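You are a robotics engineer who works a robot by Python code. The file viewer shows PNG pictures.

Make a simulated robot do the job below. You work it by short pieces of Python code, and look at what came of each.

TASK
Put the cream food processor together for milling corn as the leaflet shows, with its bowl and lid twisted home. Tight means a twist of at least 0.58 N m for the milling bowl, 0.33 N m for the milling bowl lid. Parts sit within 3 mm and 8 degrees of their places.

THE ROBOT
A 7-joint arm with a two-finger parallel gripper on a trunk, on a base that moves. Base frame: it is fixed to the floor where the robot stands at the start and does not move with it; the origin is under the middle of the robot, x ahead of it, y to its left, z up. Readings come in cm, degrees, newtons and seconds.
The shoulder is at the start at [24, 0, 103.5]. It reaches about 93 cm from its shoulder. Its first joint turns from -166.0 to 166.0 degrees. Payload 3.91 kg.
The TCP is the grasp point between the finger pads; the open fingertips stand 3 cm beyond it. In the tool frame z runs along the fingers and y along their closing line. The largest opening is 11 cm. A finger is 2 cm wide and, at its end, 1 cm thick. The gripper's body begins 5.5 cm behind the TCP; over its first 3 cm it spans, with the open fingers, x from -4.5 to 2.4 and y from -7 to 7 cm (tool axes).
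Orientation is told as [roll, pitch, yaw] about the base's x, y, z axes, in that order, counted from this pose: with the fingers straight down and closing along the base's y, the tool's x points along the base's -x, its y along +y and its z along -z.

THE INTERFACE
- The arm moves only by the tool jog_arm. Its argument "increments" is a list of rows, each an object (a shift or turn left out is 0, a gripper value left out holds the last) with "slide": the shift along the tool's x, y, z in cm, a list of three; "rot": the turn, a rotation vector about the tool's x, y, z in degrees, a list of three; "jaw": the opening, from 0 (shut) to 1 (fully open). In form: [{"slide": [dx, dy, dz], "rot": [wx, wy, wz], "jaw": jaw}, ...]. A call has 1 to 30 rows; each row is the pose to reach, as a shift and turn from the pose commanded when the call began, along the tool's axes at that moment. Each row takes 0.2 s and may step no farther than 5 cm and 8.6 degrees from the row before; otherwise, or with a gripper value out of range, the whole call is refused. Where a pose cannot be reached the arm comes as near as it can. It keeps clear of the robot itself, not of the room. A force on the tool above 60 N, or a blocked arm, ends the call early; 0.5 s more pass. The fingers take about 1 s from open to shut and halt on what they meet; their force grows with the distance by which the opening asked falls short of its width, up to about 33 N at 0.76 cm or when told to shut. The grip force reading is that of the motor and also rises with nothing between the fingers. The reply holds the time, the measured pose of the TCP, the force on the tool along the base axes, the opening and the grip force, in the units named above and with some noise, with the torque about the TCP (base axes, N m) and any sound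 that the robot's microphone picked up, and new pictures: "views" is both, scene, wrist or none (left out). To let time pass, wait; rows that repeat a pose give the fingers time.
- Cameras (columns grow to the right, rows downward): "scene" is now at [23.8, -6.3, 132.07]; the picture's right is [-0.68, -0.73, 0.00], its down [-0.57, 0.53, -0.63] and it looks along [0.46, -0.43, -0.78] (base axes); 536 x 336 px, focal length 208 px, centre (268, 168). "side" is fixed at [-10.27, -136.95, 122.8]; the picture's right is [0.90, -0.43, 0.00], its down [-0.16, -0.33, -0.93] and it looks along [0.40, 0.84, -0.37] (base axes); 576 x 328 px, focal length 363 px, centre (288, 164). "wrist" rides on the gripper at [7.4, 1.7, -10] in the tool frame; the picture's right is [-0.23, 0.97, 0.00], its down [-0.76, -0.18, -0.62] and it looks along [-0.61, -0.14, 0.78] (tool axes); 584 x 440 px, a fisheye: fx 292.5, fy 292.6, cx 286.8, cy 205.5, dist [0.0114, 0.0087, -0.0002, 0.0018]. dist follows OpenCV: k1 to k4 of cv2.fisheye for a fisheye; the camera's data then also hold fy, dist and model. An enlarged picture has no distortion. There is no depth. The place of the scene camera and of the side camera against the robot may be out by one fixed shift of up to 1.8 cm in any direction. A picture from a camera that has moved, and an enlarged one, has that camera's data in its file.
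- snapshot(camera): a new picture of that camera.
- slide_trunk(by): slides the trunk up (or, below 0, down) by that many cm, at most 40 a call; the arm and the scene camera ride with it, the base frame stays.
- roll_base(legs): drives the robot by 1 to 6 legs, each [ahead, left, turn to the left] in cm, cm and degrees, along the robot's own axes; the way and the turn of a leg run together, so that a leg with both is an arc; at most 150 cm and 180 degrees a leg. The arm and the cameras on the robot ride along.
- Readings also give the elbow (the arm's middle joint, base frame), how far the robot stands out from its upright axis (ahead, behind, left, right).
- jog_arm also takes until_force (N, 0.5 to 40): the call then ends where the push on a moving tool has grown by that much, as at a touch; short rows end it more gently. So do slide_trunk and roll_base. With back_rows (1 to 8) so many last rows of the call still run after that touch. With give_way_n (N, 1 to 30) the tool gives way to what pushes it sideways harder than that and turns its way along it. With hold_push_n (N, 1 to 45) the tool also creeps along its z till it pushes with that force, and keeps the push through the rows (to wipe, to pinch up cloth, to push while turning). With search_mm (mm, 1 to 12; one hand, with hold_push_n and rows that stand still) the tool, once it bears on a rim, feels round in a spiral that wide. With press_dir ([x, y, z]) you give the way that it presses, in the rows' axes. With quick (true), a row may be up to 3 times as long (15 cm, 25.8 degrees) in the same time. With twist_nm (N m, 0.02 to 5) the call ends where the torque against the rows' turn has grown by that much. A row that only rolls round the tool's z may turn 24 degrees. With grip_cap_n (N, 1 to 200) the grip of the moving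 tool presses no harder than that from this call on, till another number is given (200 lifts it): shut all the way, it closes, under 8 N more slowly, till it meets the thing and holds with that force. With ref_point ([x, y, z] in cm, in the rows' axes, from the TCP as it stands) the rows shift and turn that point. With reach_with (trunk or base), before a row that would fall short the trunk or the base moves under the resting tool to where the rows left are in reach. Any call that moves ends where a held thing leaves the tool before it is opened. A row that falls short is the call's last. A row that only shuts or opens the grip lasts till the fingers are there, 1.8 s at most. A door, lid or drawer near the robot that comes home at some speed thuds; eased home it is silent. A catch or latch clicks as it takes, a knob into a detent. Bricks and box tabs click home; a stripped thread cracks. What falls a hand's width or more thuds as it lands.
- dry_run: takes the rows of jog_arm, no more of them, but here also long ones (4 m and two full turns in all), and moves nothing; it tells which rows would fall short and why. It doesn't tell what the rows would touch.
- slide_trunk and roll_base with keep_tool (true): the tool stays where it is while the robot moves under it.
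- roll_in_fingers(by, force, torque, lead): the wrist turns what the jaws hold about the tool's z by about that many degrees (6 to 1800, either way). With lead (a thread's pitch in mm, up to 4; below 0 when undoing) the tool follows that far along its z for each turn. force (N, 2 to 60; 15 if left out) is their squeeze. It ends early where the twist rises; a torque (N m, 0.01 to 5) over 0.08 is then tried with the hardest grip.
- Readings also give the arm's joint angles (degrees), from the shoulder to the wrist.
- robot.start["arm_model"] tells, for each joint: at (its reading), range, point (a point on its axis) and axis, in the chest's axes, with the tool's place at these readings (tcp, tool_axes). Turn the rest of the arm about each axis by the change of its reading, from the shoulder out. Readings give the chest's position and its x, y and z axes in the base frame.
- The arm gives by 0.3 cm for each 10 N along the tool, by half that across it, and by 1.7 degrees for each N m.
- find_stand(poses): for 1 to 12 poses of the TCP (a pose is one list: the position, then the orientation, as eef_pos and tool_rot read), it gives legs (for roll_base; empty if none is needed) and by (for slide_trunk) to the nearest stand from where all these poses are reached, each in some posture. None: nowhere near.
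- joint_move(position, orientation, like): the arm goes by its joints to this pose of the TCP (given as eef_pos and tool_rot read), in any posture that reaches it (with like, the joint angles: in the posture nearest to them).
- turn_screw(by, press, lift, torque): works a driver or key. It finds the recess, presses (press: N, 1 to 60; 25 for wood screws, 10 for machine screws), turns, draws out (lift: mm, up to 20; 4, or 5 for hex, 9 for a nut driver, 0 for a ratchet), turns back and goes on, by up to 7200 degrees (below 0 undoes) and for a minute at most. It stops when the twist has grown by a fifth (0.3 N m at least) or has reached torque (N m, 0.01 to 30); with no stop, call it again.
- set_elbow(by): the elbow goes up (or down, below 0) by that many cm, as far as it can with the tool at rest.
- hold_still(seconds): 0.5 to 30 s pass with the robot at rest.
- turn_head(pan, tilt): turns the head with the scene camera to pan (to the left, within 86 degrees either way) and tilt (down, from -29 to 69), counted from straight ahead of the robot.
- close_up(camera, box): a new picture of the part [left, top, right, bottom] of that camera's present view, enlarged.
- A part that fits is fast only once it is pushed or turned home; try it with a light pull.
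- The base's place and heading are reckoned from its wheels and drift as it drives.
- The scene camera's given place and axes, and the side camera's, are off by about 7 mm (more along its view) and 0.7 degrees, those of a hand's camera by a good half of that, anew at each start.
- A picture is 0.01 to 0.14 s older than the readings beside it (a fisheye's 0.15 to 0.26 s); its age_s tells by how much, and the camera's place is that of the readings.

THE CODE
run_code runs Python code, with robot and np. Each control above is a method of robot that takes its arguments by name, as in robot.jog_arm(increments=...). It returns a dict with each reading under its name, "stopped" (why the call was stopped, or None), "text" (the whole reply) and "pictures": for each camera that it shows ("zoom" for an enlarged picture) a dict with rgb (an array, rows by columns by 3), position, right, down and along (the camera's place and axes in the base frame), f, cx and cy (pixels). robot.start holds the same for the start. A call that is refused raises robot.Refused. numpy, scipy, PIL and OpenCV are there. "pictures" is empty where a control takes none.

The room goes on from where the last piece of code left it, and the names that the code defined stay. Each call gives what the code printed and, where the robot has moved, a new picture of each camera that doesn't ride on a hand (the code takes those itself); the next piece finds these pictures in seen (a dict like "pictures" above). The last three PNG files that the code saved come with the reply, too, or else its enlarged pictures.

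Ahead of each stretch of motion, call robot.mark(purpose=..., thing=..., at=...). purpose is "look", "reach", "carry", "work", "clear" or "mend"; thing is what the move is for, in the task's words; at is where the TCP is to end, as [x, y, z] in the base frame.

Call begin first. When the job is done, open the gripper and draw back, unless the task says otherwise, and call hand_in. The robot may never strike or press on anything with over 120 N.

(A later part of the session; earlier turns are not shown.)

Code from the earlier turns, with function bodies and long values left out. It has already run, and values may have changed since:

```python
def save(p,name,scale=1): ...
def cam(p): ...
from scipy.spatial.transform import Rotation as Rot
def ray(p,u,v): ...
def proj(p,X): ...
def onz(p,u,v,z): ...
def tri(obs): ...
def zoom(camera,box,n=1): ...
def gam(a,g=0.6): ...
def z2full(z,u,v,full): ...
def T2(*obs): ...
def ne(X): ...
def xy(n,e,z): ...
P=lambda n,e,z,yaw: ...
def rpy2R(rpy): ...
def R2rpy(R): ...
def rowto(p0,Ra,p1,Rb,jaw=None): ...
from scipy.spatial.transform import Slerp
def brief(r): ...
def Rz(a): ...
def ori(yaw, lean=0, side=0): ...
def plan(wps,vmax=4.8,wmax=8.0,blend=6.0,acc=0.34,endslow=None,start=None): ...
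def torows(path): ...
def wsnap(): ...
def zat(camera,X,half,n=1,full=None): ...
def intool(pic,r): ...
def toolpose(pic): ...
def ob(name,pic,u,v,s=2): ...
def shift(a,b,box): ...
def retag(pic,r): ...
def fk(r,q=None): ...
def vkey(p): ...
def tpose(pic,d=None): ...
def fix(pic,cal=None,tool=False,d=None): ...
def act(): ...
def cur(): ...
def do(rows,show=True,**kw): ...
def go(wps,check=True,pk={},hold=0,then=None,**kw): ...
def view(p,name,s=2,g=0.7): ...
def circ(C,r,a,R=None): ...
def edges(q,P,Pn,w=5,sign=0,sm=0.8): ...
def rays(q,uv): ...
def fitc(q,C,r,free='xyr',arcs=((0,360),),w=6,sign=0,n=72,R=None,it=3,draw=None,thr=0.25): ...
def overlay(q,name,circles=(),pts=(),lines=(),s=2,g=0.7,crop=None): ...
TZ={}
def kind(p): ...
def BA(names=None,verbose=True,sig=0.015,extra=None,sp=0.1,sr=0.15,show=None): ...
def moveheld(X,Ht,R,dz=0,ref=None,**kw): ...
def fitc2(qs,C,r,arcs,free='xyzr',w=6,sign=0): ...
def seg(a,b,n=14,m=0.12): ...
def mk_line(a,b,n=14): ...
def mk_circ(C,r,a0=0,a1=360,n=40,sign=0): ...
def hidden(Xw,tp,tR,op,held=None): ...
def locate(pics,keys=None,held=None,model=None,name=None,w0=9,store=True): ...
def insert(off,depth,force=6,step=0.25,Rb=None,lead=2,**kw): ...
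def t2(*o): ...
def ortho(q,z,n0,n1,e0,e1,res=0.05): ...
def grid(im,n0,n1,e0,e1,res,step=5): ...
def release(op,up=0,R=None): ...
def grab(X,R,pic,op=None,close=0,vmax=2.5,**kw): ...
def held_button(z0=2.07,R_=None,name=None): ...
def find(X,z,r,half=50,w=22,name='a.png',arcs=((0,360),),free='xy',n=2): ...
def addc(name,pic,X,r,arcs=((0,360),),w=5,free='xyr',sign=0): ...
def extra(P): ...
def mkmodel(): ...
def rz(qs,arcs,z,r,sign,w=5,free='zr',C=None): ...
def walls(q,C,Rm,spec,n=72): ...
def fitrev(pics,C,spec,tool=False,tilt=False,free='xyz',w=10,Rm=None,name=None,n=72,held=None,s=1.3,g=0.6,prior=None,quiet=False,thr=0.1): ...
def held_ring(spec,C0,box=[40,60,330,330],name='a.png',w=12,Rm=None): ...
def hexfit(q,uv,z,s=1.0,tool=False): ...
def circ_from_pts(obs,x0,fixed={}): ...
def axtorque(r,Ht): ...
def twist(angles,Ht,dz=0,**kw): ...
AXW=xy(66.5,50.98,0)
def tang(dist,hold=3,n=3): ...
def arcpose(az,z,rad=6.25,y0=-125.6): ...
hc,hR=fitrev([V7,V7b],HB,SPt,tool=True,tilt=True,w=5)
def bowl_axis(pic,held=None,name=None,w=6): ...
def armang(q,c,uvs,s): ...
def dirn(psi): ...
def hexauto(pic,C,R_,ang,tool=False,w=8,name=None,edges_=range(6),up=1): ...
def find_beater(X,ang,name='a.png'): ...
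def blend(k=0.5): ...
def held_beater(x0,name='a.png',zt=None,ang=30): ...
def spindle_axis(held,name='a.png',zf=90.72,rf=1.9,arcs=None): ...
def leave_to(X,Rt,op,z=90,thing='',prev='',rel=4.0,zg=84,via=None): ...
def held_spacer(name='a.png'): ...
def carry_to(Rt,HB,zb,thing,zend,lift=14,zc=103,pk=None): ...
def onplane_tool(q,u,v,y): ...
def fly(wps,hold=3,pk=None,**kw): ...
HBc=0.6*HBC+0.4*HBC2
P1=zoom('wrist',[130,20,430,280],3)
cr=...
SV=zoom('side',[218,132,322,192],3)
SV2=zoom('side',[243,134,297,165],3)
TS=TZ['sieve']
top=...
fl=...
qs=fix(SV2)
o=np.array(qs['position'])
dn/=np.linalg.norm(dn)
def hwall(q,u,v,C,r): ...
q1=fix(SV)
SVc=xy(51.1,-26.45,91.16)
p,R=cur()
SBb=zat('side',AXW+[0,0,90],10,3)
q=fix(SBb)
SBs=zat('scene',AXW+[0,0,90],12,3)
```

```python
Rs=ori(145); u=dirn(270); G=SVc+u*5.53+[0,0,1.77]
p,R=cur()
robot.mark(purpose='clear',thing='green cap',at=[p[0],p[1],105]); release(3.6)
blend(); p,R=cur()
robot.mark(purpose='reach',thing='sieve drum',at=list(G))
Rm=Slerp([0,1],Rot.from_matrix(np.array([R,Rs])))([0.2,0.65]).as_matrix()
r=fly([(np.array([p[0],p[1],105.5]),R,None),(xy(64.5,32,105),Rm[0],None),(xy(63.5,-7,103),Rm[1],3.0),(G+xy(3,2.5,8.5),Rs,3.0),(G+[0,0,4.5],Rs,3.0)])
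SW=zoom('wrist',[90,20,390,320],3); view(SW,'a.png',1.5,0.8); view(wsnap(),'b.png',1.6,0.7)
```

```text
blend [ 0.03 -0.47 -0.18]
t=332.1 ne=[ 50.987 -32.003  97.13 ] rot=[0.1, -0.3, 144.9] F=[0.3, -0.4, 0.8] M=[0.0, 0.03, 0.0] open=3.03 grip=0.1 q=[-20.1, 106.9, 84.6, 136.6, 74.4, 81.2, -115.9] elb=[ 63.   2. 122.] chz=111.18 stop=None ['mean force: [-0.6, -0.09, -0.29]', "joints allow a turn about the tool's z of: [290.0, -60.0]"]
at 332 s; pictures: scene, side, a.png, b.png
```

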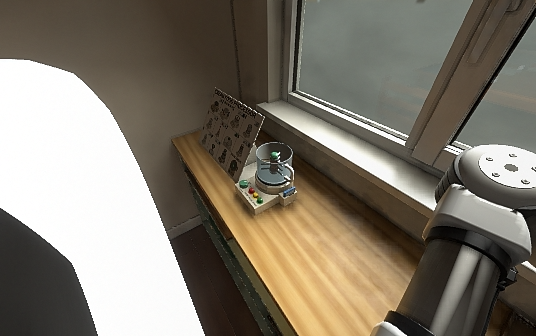

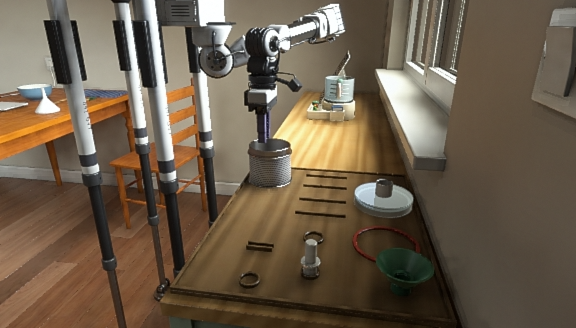

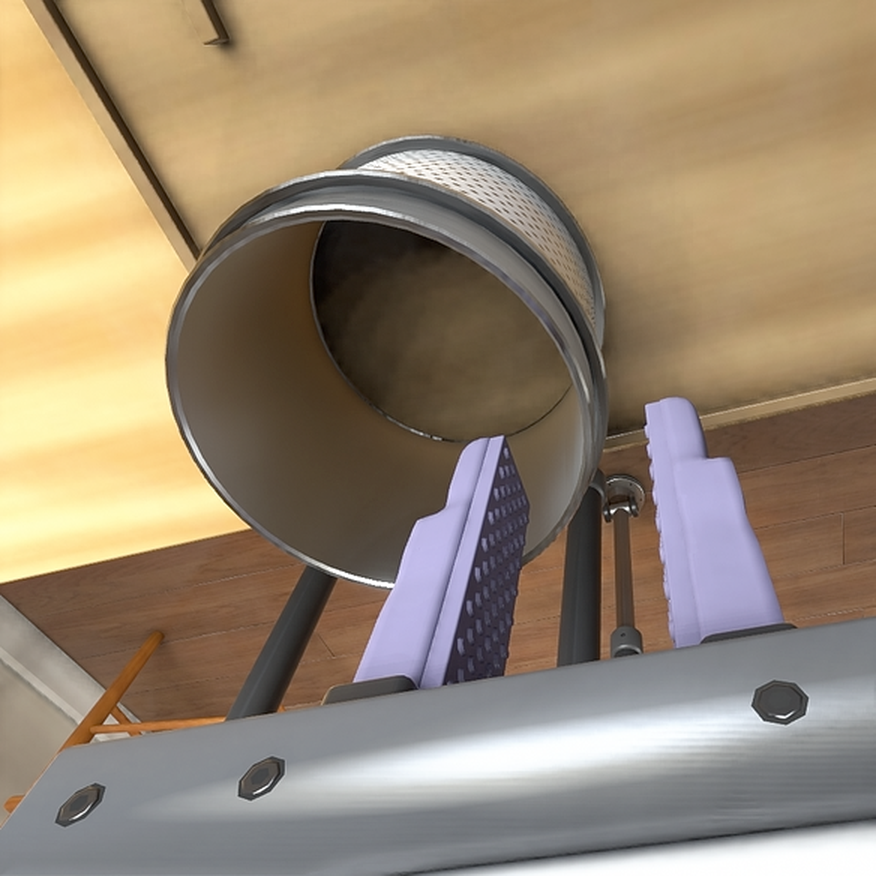

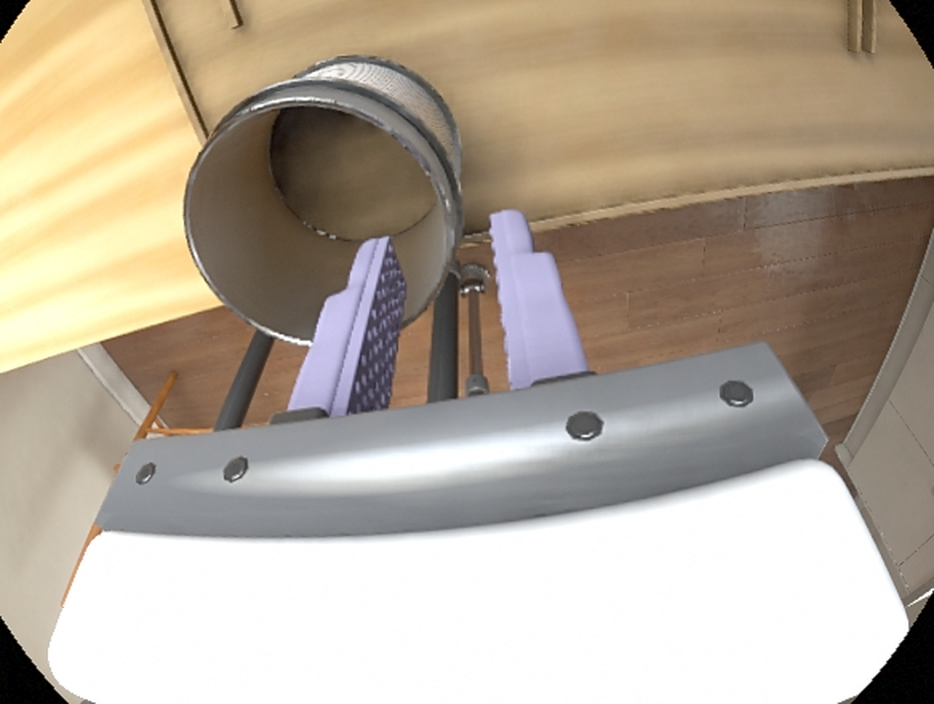

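```python
SS=zoom('side',[218,132,322,192],3)
w_=[(SW,1.5,[(190,447),(250,528),(330,575),(380,587),(560,538),(588,490),(168,345),(205,260),(300,206),(400,215),(500,270),(570,350)])]
top=circ_from_pts(w_+[(SV2,2,[(128,245),(1016,232),(590,88),(575,370),(300,125),(850,125),(300,340),(850,335)])],[*xy(51,-27,91.3),5.7])
inn=circ_from_pts([(SW,1.5,[(310,290),(325,345),(380,410),(440,440),(530,425),(565,392)])],[*top[:2],80.9,5.4],{'z':80.88})
bt=circ_from_pts([(SW,1.5,[(345,161),(420,135),(500,152),(570,212),(603,300)]),(SV,2,[(341,520),(818,510),(590,612),(450,595),(720,591)])],[*top[:2],81.1,6.1])
fl=circ_from_pts([(SW,1.5,[(215,236),(270,187),(340,170),(430,187),(520,243),(590,330),(607,400)]),(SV2,2,[(99,385),(1049,368),(575,535),(300,503),(850,503)])],[*top[:2],89.2,6.1])
L1=zoom('scene',[200,110,270,185],3); view(L1,'a.png',2.4,0.55)
L2=zoom('scene',[205,135,255,185],3); view(L2,'b.png',2.4,0.55)
```

```text
[ 51.191 -26.656  91.253] 5.613 rms 0.088
[ 51.082 -26.48   80.88 ] 5.447 rms 0.044
[ 51.263 -26.608  81.163] 6.059 rms 0.054
[ 51.221 -26.52   89.254] 6.05 rms 0.084
at 332 s; pictures: a.png, b.png
```

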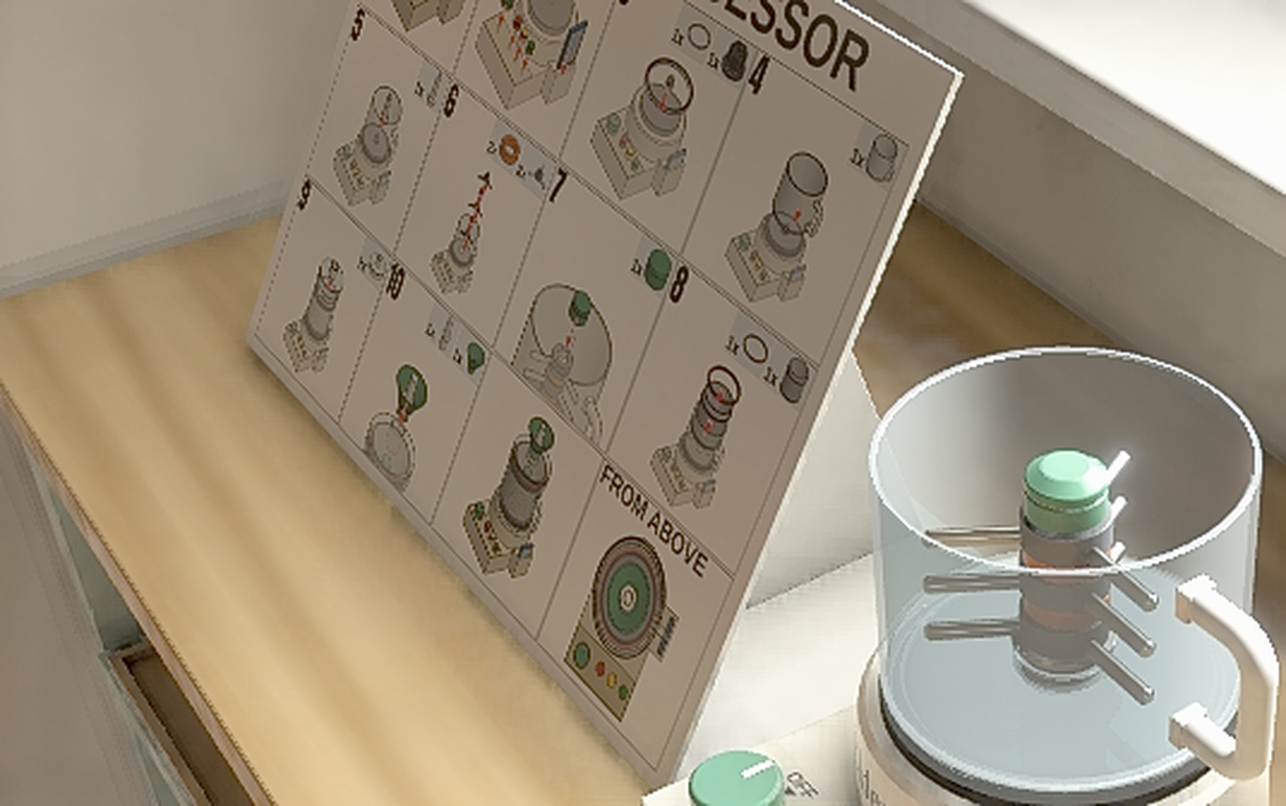

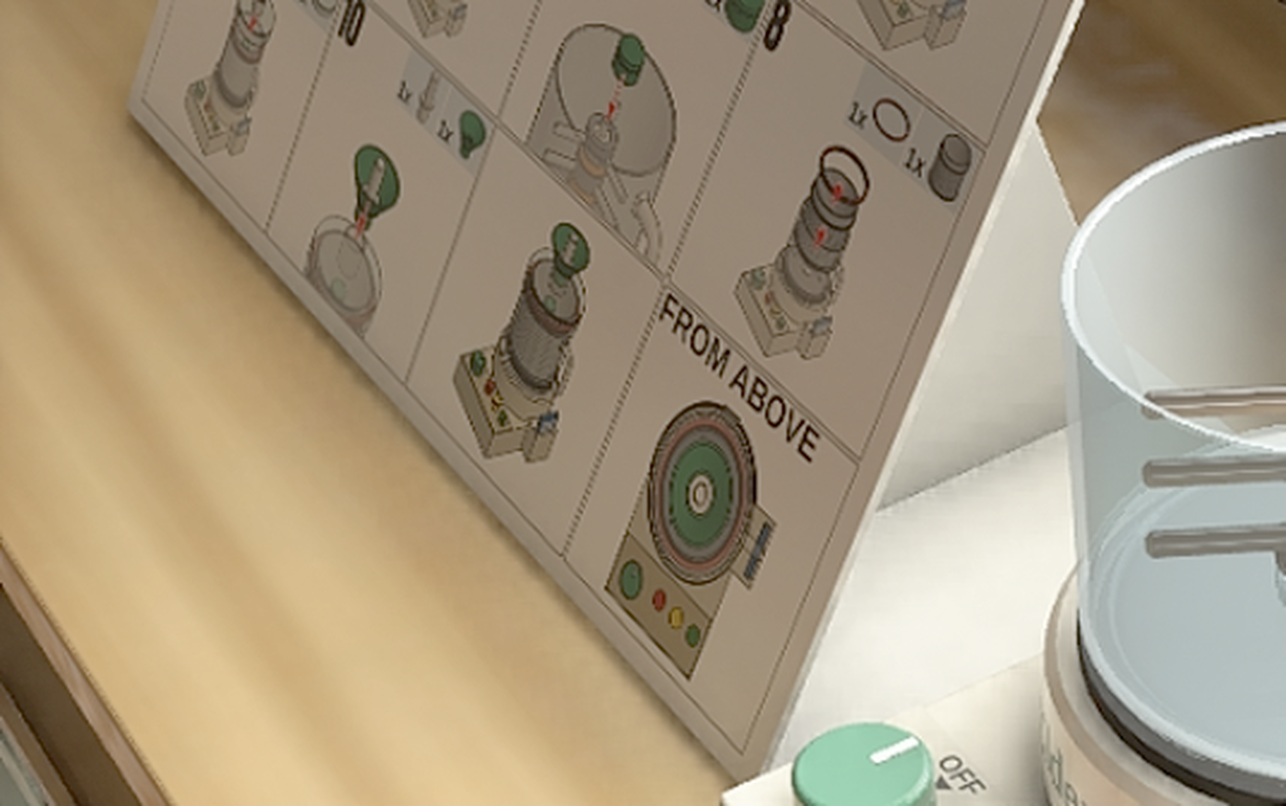

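```python
q=fix(SW); d=[]
A0_=-35
c_t,r_t,s=fitc(q,top[:3],5.65,'xyr',arcs=((60,160),),w=5,draw=d); print(ne(c_t),r_t,s)
overlay(q,'a.png',[(xy(51.15,-26.55,z_),r_,None) for z_,r_ in ((91.17,5.66),(91.17,5.42),(89.25,6.08),(81.1,6.08),(80.88,5.42))],s=2.0,g=0.8)
```

```text
[ 51.308 -26.553  91.253] 5.578953072358179 (0.45, 11, 16)
at 332 s; pictures: a.png
```

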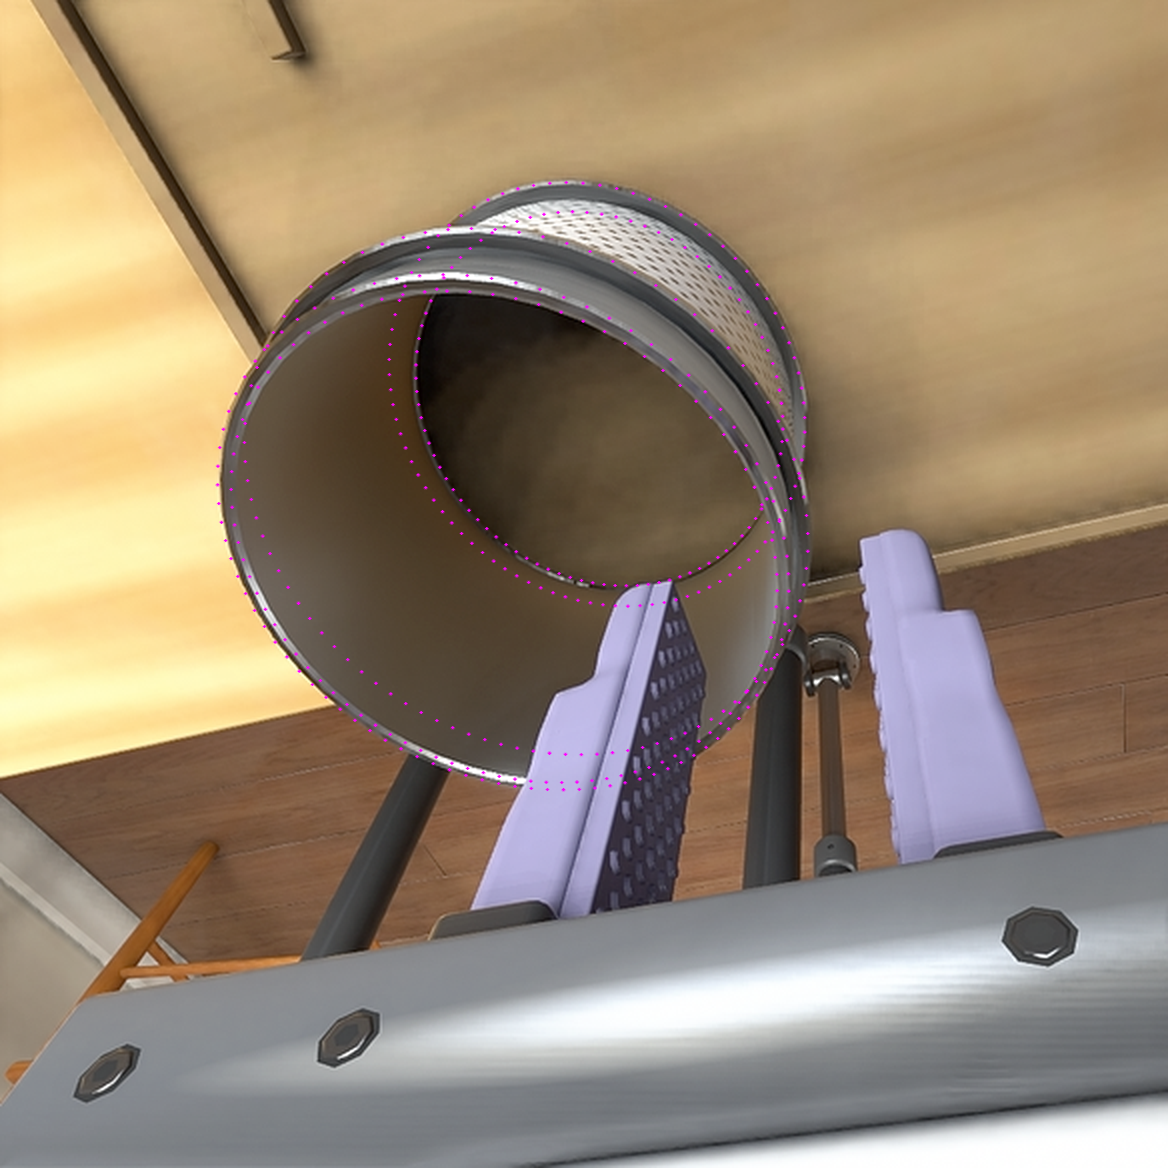

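```python
def SIEVE(a):  # a: world/tool angle from the axis toward the camera
    return [('c',5.63,10.2,None,0,((a+180-75,a+180+75),)),('c',5.39,10.22,None,0,((a-50,a+50),)),('c',6.08,8.27,None,0,((a-65,a+65),)),('c',6.08,0.1,None,0,((a-45,a+45),)),('c',5.42,0.04,None,0,((a+180-85,a+180+85),))]
cs,Rs_=fitrev([SW],xy(51.15,-26.55,80.88),SIEVE(-80),w=4,name='a.png',s=1.6)
cs2,Rs2=fitrev([SW],cs,SIEVE(-80),w=3,tilt=True)
blend()
G=np.array([cs[0],cs[1],92.9])+u*5.5
r=grab(G,Rs,SW,op=2.4,vmax=2.2)
SH=zoom('wrist',[40,10,360,330],3)
tp,tR=tpose(SH)
c1,R1=fitrev([SH],cs,SIEVE(-80),w=6,name='b.png',s=1.6,tilt=True)
HS0=tR.T@(c1-tp); RS0=tR.T@R1; print(HS0,RS0[:,2])
```

```text
fitrev [ 51.15  -26.651  81.077] tilt [0. 0.] sd [0.007 0.008 0.016] med 0.56 inl 74 110
fitrev [ 51.152 -26.68   81.092] tilt [-0.183  0.19 ] sd [0.011 0.011 0.015 0.051 0.071] med 0.42 inl 79 110
blend [-0.16 -0.22  0.1 ]
t=334.0 ne=[ 51.238 -31.925  92.95 ] rot=[0.1, 0.2, 145.1] F=[0.2, 1.3, -0.1] M=[0.1, -0.03, 0.14] open=0.34 grip=33.5 q=[-18.8, 104.8, 91.7, 137.3, 81.2, 77.9, -117.3] elb=[ 64.   1. 120.] chz=111.18 stop=None ["joints allow a turn about the tool's z of: [290.0, -60.0]"]
fitrev [ 51.001 -26.388  80.759] tilt [0.845 1.152] sd [0.012 0.011 0.02  0.059 0.08 ] med 0.57 inl 63 94
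[-0.131 -5.595 12.049] [ 0.024  0.002 -1.   ]
at 334 s; pictures: scene, side, a.png, b.png
```

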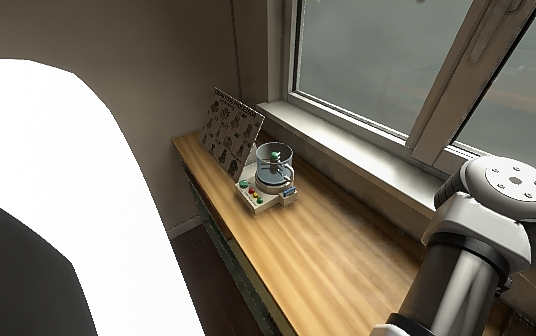

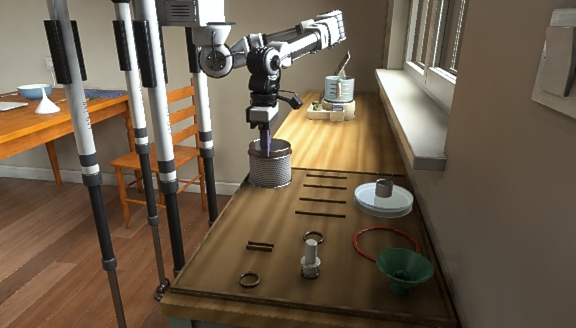

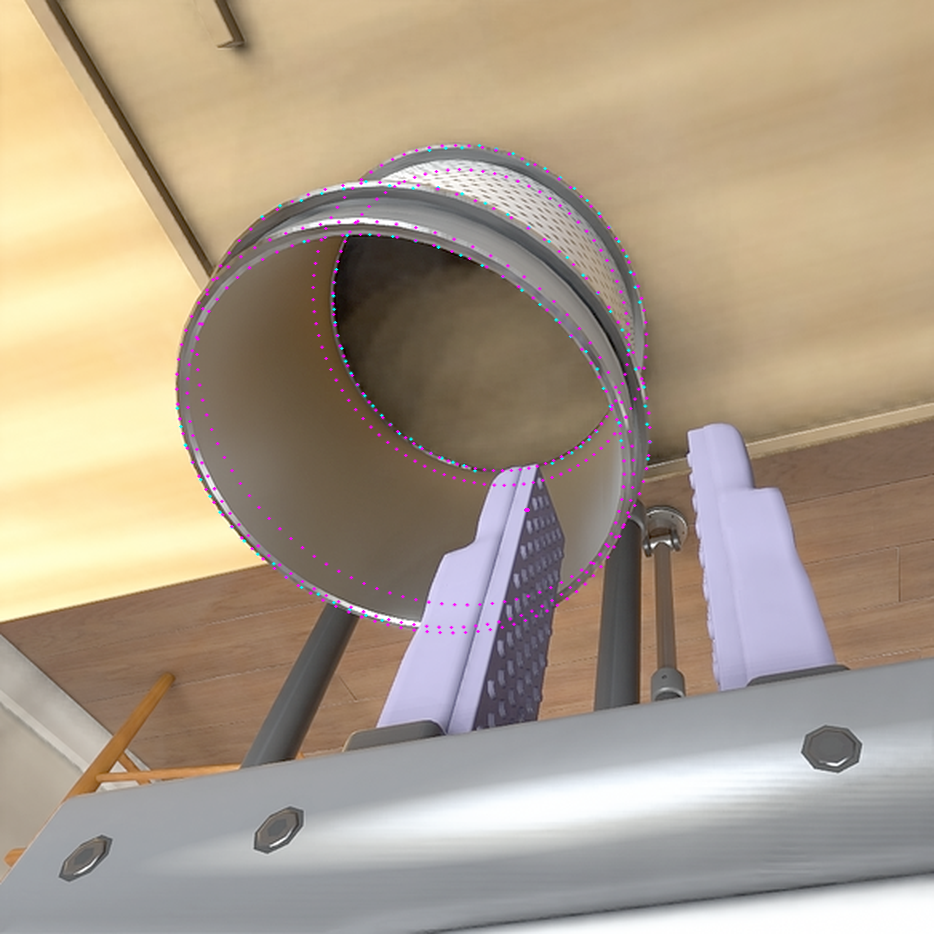

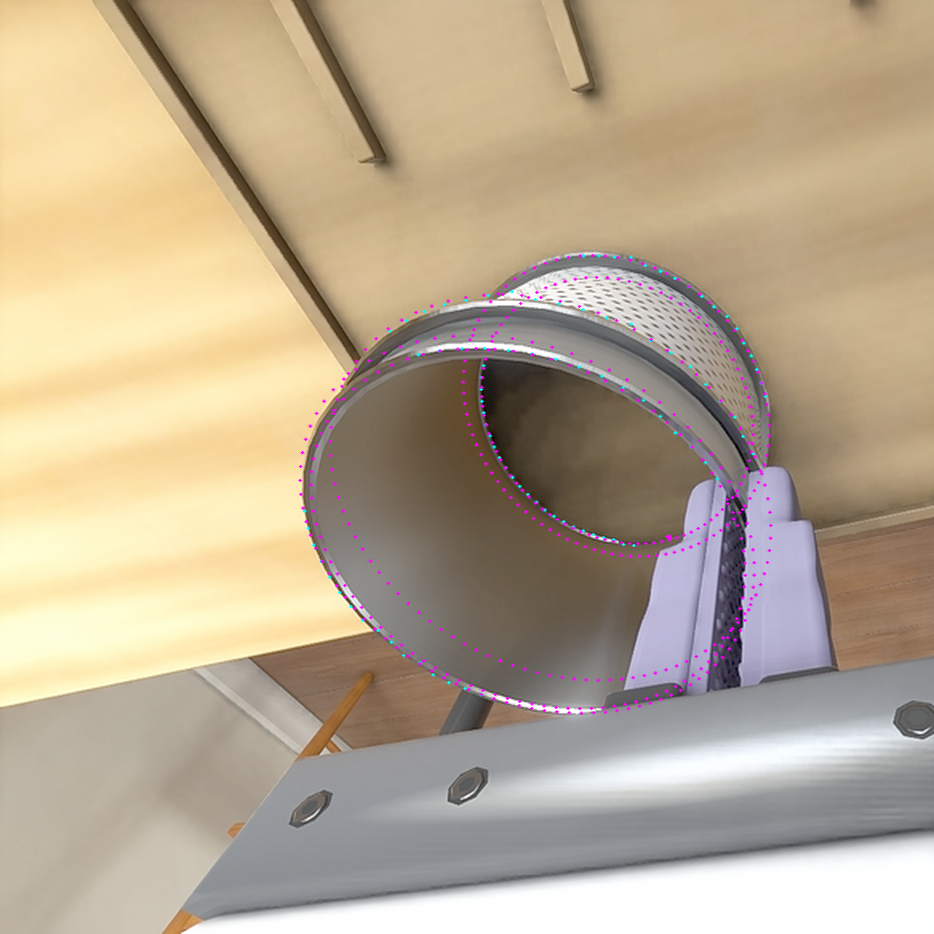

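```python
SH=zoom('wrist',[110,85,330,305],3); view(SH,'a.png',2.0,0.8)
tp,tR=tpose(SH)
for dx in ([0,0,0],[0,0.2,-0.15]):
    c1,R1=fitrev([SH],cs+xy(*dx),SIEVE(-80),w=5,name='b.png',s=2.0,tilt=False)
    c2,R2=fitrev([SH],c1,SIEVE(-80),w=3,tilt=True)
    print(tR.T@(c1-tp),tR.T@(c2-tp),(tR.T@R2)[:,2])
```

```text
fitrev [ 51.123 -26.517  80.945] tilt [0. 0.] sd [0.006 0.006 0.008] med 0.75 inl 46 65
fitrev [ 51.074 -26.469  80.901] tilt [ 0.318 -0.046] sd [0.007 0.01  0.01  0.035 0.041] med 0.21 inl 56 66
[-0.009 -5.465 11.864] [-0.058 -5.513 11.908] [ 0.002  0.006 -1.   ]
fitrev [ 51.121 -26.519  80.945] tilt [0. 0.] sd [0.006 0.006 0.009] med 0.75 inl 53 65
fitrev [ 51.074 -26.469  80.9  ] tilt [ 0.322 -0.059] sd [0.007 0.01  0.01  0.035 0.041] med 0.22 inl 56 66
[-0.011 -5.464 11.863] [-0.058 -5.514 11.908] [ 0.002  0.006 -1.   ]
at 334 s; pictures: a.png, b.png
```

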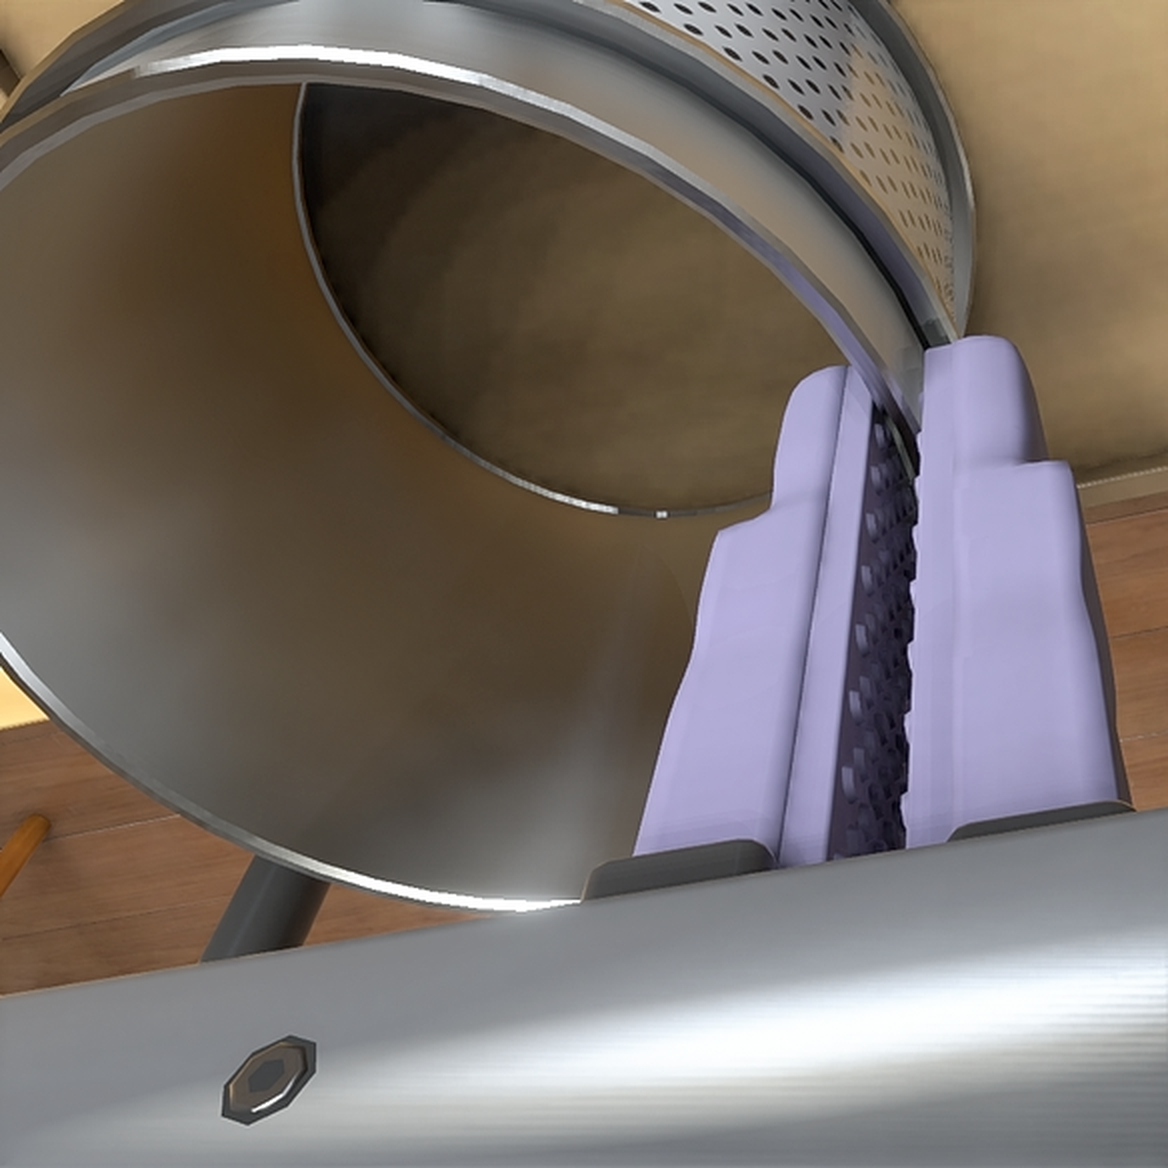

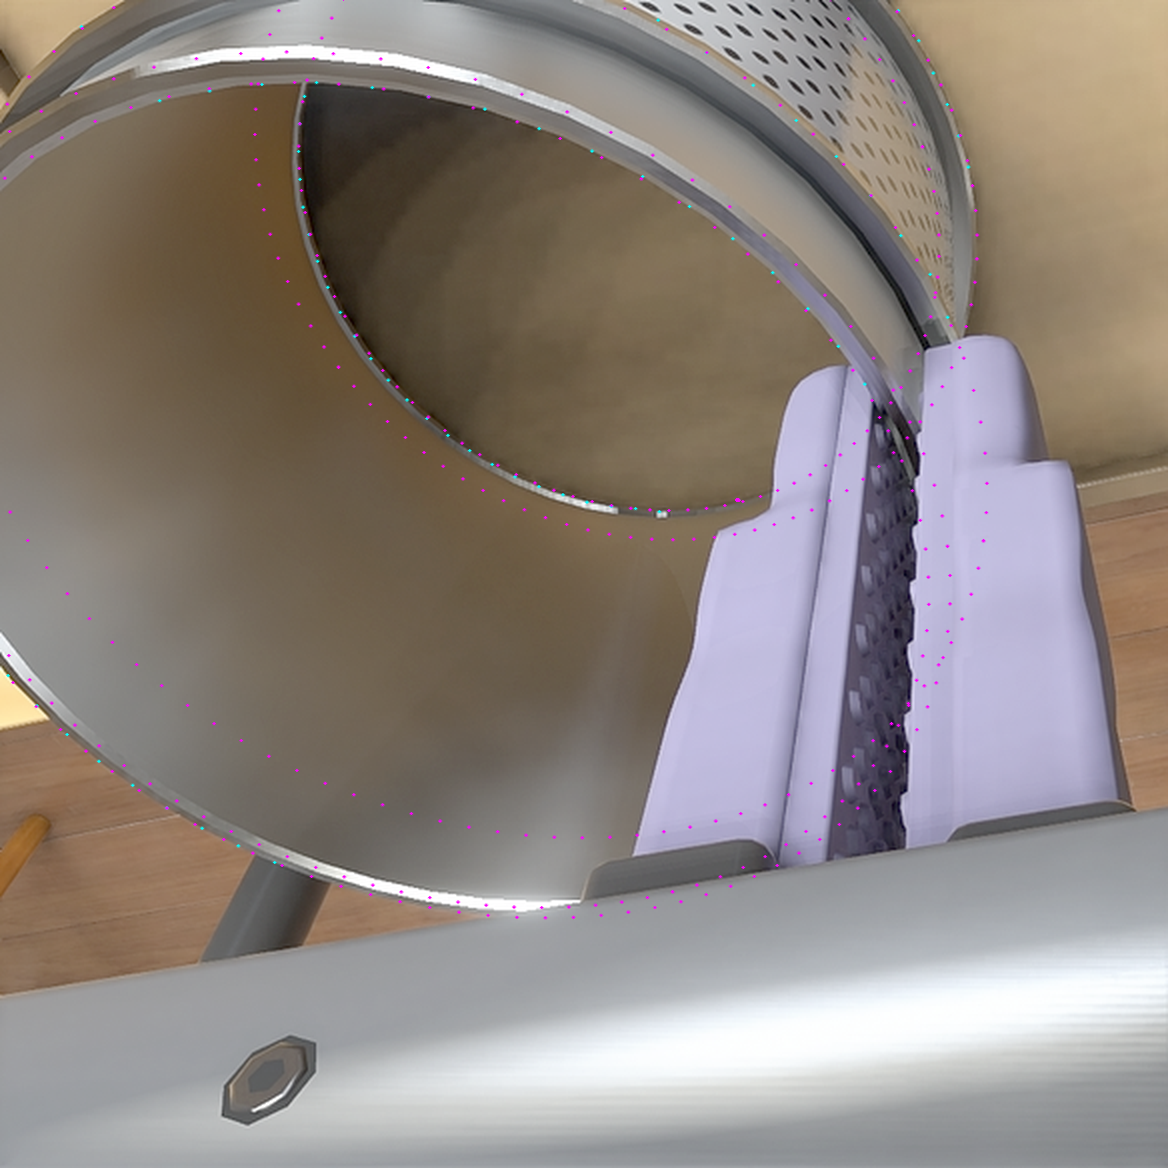

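```python
SHref=zoom('wrist',[90,50,340,300],3)
cT,RT_=fitrev([SHref],[-0.03,-5.49,11.89],SIEVE(45),tool=True,w=4,tilt=True,name='c.png',s=1.3)
HBS=np.array([-0.03,-5.49,11.89])
robot.mark(purpose='carry',thing='sieve drum',at=list(AXW+[0,0,89.35]-Rs@HBS))
blend(); p,R=cur(); T=AXW+xy(0,0.05,99.4)-Rs@HBS; print(ne(T))
r=fly([(p+xy(0.5,0,8),Rs,None),(xy(63.5,-9,108),Rs,None),(T+xy(-0.5,-12,2.2),Rs,None),(T+[0,0,2],Rs,None),(T,Rs,None)],pk=dict(vmax=4.4,blend=5,acc=0.3,endslow=0.25))
SH2=zoom('wrist',[90,50,340,300],3)
cT2,RT2=fitrev([SH2],cT,SIEVE(45),tool=True,w=10,tilt=True,name='a.png',s=1.8)
SD2=zat('side',AXW+[0,0,101],24,3); view(SD2,'b.png',1.8,0.8)
```

```text
fitrev [-0.048 -5.433 11.805] tilt [-0.473 -0.288] sd [0.01  0.012 0.014 0.075 0.068] med 0.52 inl 46 73
blend [-0.12  0.08 -0.1 ]
[ 66.53  45.54 111.29]
t=335.6 ne=[ 54.09  -27.352 102.75 ] rot=[0.7, 0.3, 144.8] F=[0.7, 0.0, 0.3] M=[0.01, -0.03, -0.01] open=0.0 grip=22.7 q=[-32.3, 107.2, 74.2, 136.4, 67.3, 87.4, -105.9] elb=[ 61.   8. 123.] chz=111.42 stop=stopped in row 6: the held thing left the tool; the commanded pose is now the measured one ["joints allow a turn about the tool's z of: [280.0, -70.0]", 'stopped in row 6: the held thing left the tool; the commanded pose is now the measured one']
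fitrev [-0.05  -5.484 11.792] tilt [1.173 0.557] sd [0.011 0.016 0.018 0.098 0.066] med 1.04 inl 29 64
at 336 s; pictures: scene, side, c.png, a.png, b.png
```

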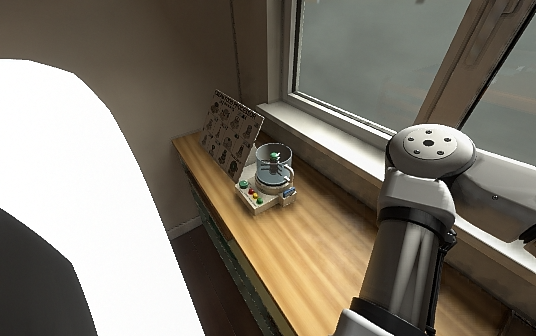

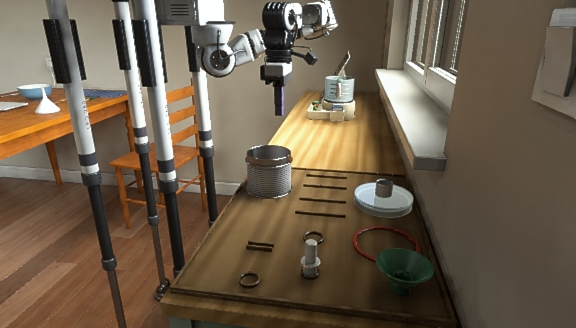

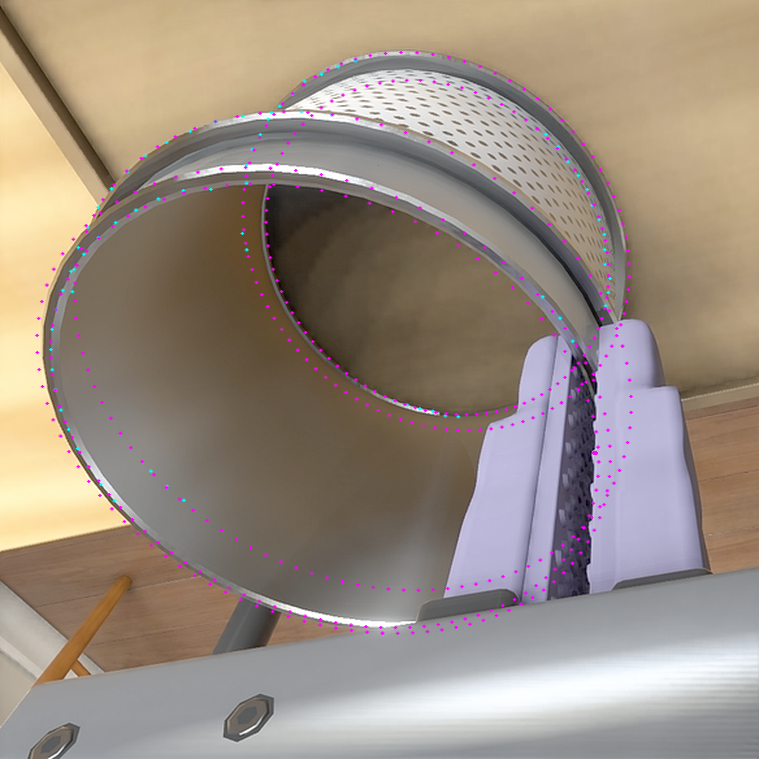

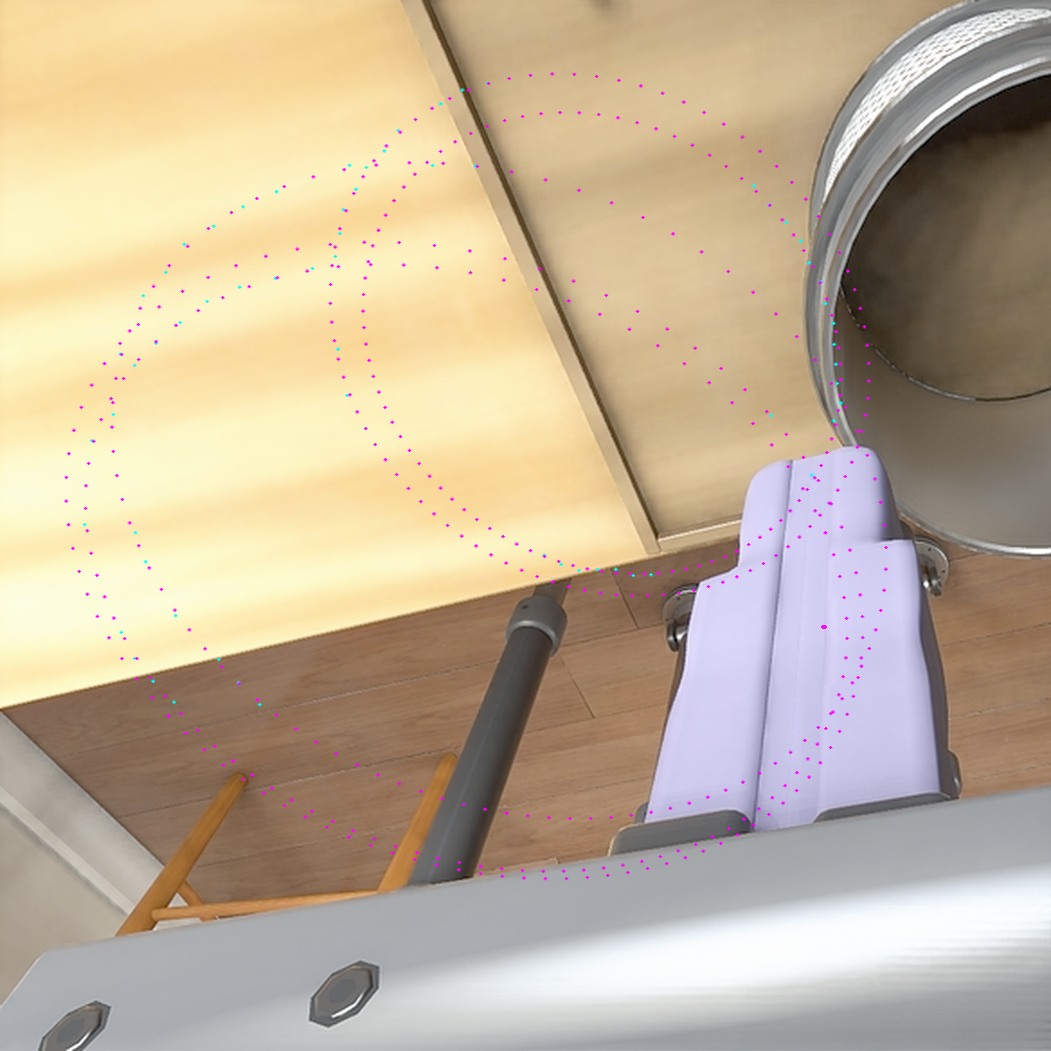

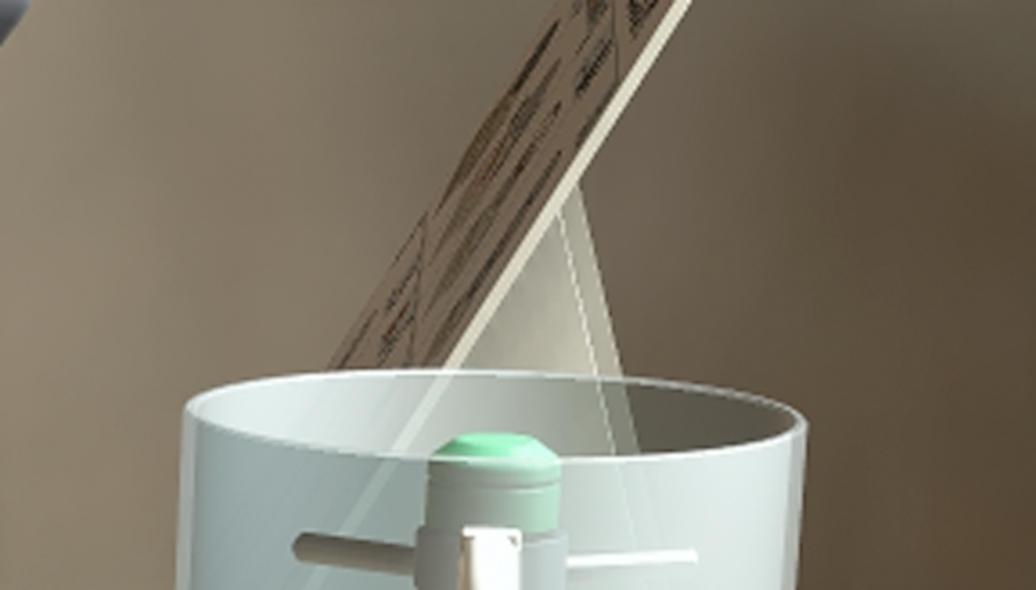

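```python
print(r['text'])
SS=zoom('side',[218,138,322,202],3); view(SS,'a.png',2,0.7)
SW=zoom('wrist',[250,20,520,290],3); view(SW,'b.png',1.8,0.8)
view(wsnap(),'c.png',1.6,0.7)
```

```text
time: 335.6
eef_pos: [28.62, -53.43, 102.75]
tool_rot: [0.7, 0.3, 144.8]
ft_force: [0.7, 0.0, 0.3]
moment: [0.01, -0.03, -0.01]
opening: 0.0
grip_force: 22.7
joint angles: [-32.3, 107.2, 74.2, 136.4, 67.3, 87.4, -105.9]
elbow: [54.85, -28.03, 122.92]
joints allow a turn about the tool's z of: [280.0, -70.0]
trunk travel left (down, up): [-63.0, 5.3]
robot x, y, heading: [0.91, -9.4, -34.9]
stands out: [61.8, 34.0, 34.0, 34.0]
chest position: [12.55, -17.19, 111.42]
chest axes: [[0.8201, -0.5722, 0.0], [0.5722, 0.8201, 0.0004], [-0.0002, -0.0003, 1.0]]
head pan, tilt: [54.9, 39.9]
stopped in row 6: the held thing left the tool; the commanded pose is now the measured one
at 336 s; pictures: a.png, b.png, c.png
```

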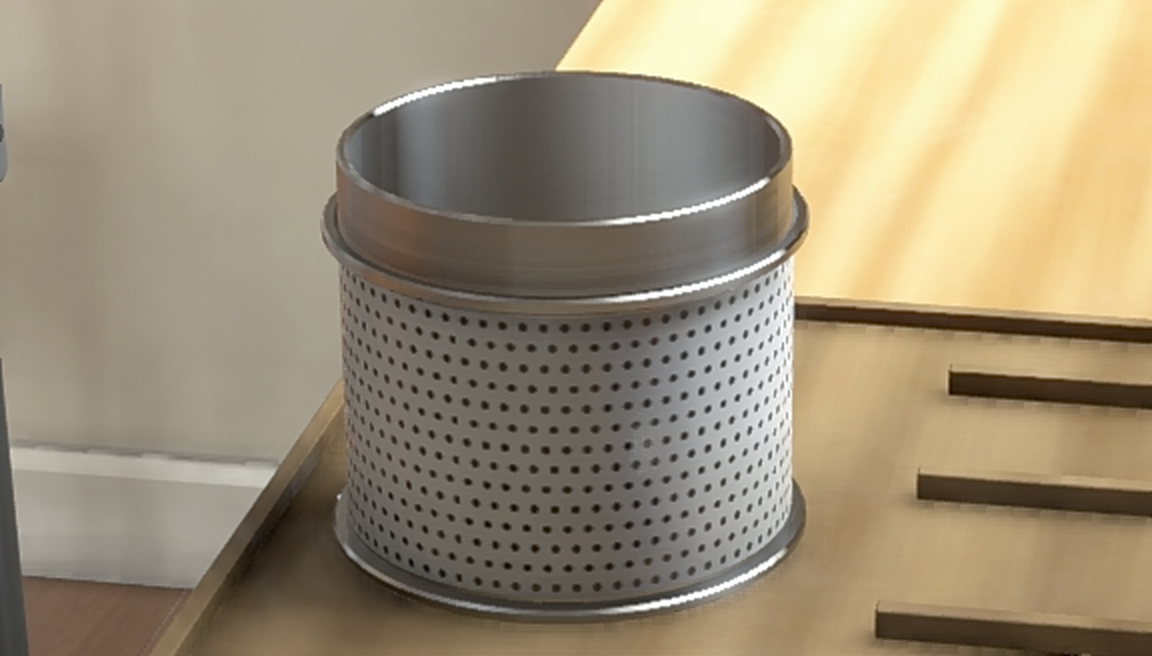

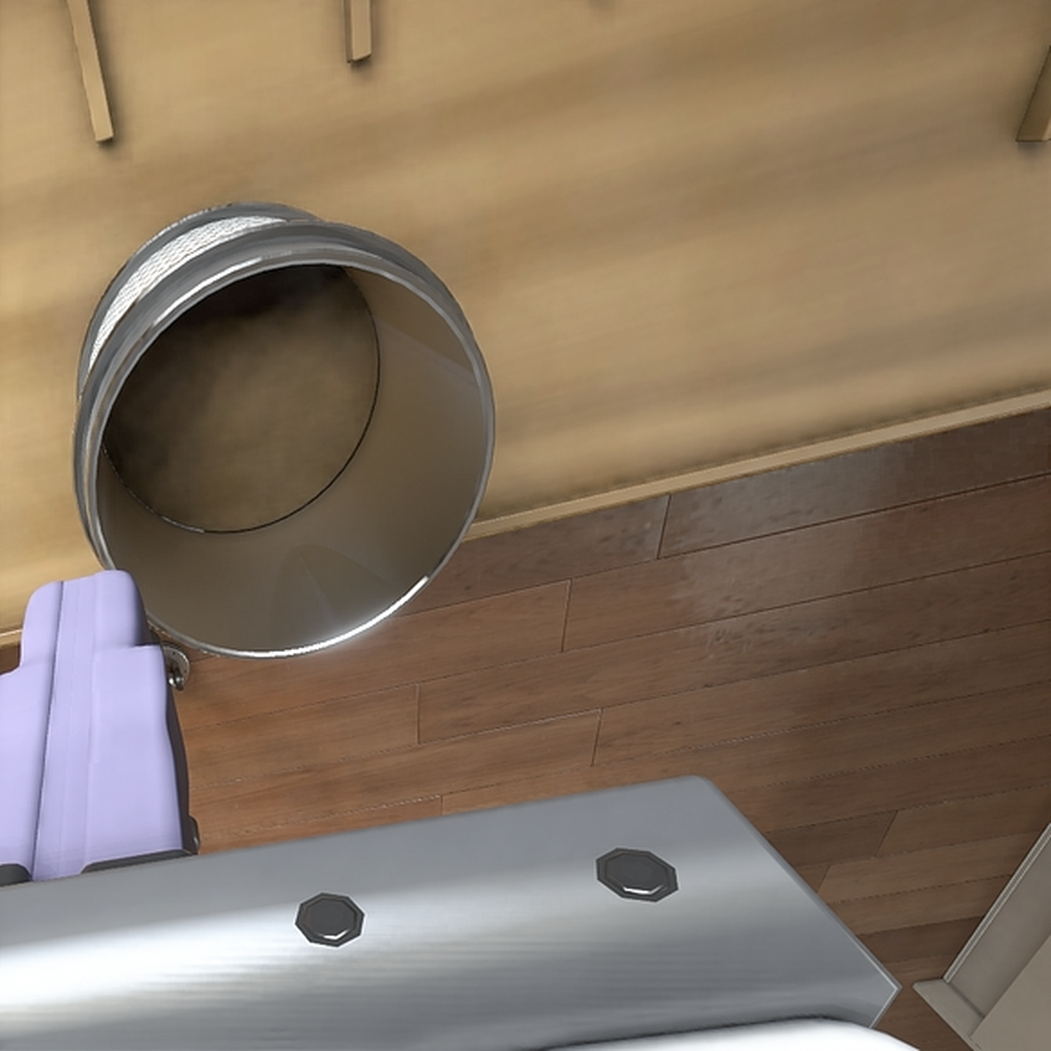

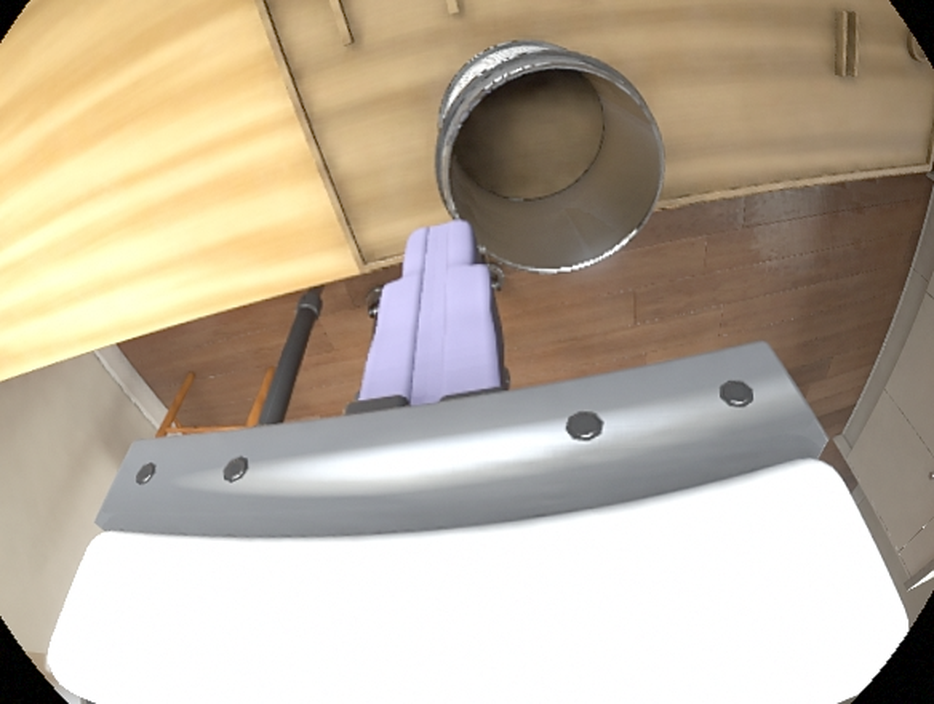

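```python
top=circ_from_pts([(SW,1.8,[(494,430),(470,530),(400,607),(330,648),(250,659),(180,640)])],[*xy(51,-33,91.1),5.63],{'z':91.08,'r':5.63})
tp,tR=tpose(SW); o=fix(SW)['position']; a=np.degrees(np.arctan2(*(o-top[:3])[1::-1])); print(a)
cs,_=fitrev([SW],[top[0],top[1],80.88],SIEVE(a),w=6,name='a.png',s=1.8)
cs2,_=fitrev([SW],cs,SIEVE(a),w=3,tilt=True)
sd_=circ_from_pts([(SS,2,[(336,160),(793,155),(570,71),(565,224)])],[*cs[:2],91.15,5.65],{'z':91.15,'r':5.65})
p,R=cur(); G=np.array([cs[0],cs[1],91.9])
ps=[(G+[0,0,5],Rs),(G,Rs),(G+[0,0,6],Rs),(xy(63,-7,107),Rs),(AXW+[0,0,112],Rs),(AXW+[0,0,100.4],Rs)]
print(robot.dry_run(increments=[rowto(p,R,a_,b) for a_,b in ps])['text'][:500])
```

```text
[ 52.407 -32.586  91.08 ] 5.63 rms 0.045
-13.677965625833178
fitrev [ 52.291 -32.581  80.564] tilt [0. 0.] sd [0.008 0.008 0.019] med 0.42 inl 89 124
fitrev [ 52.297 -32.555  80.579] tilt [ 0.168 -0.142] sd [0.012 0.011 0.021 0.078 0.06 ] med 0.28 inl 92 124
[ 52.302 -32.257  91.15 ] 5.65 rms 0.057
rebase rot 0.72
every row is in reach
at 336 s; pictures: scene, side, a.png
```

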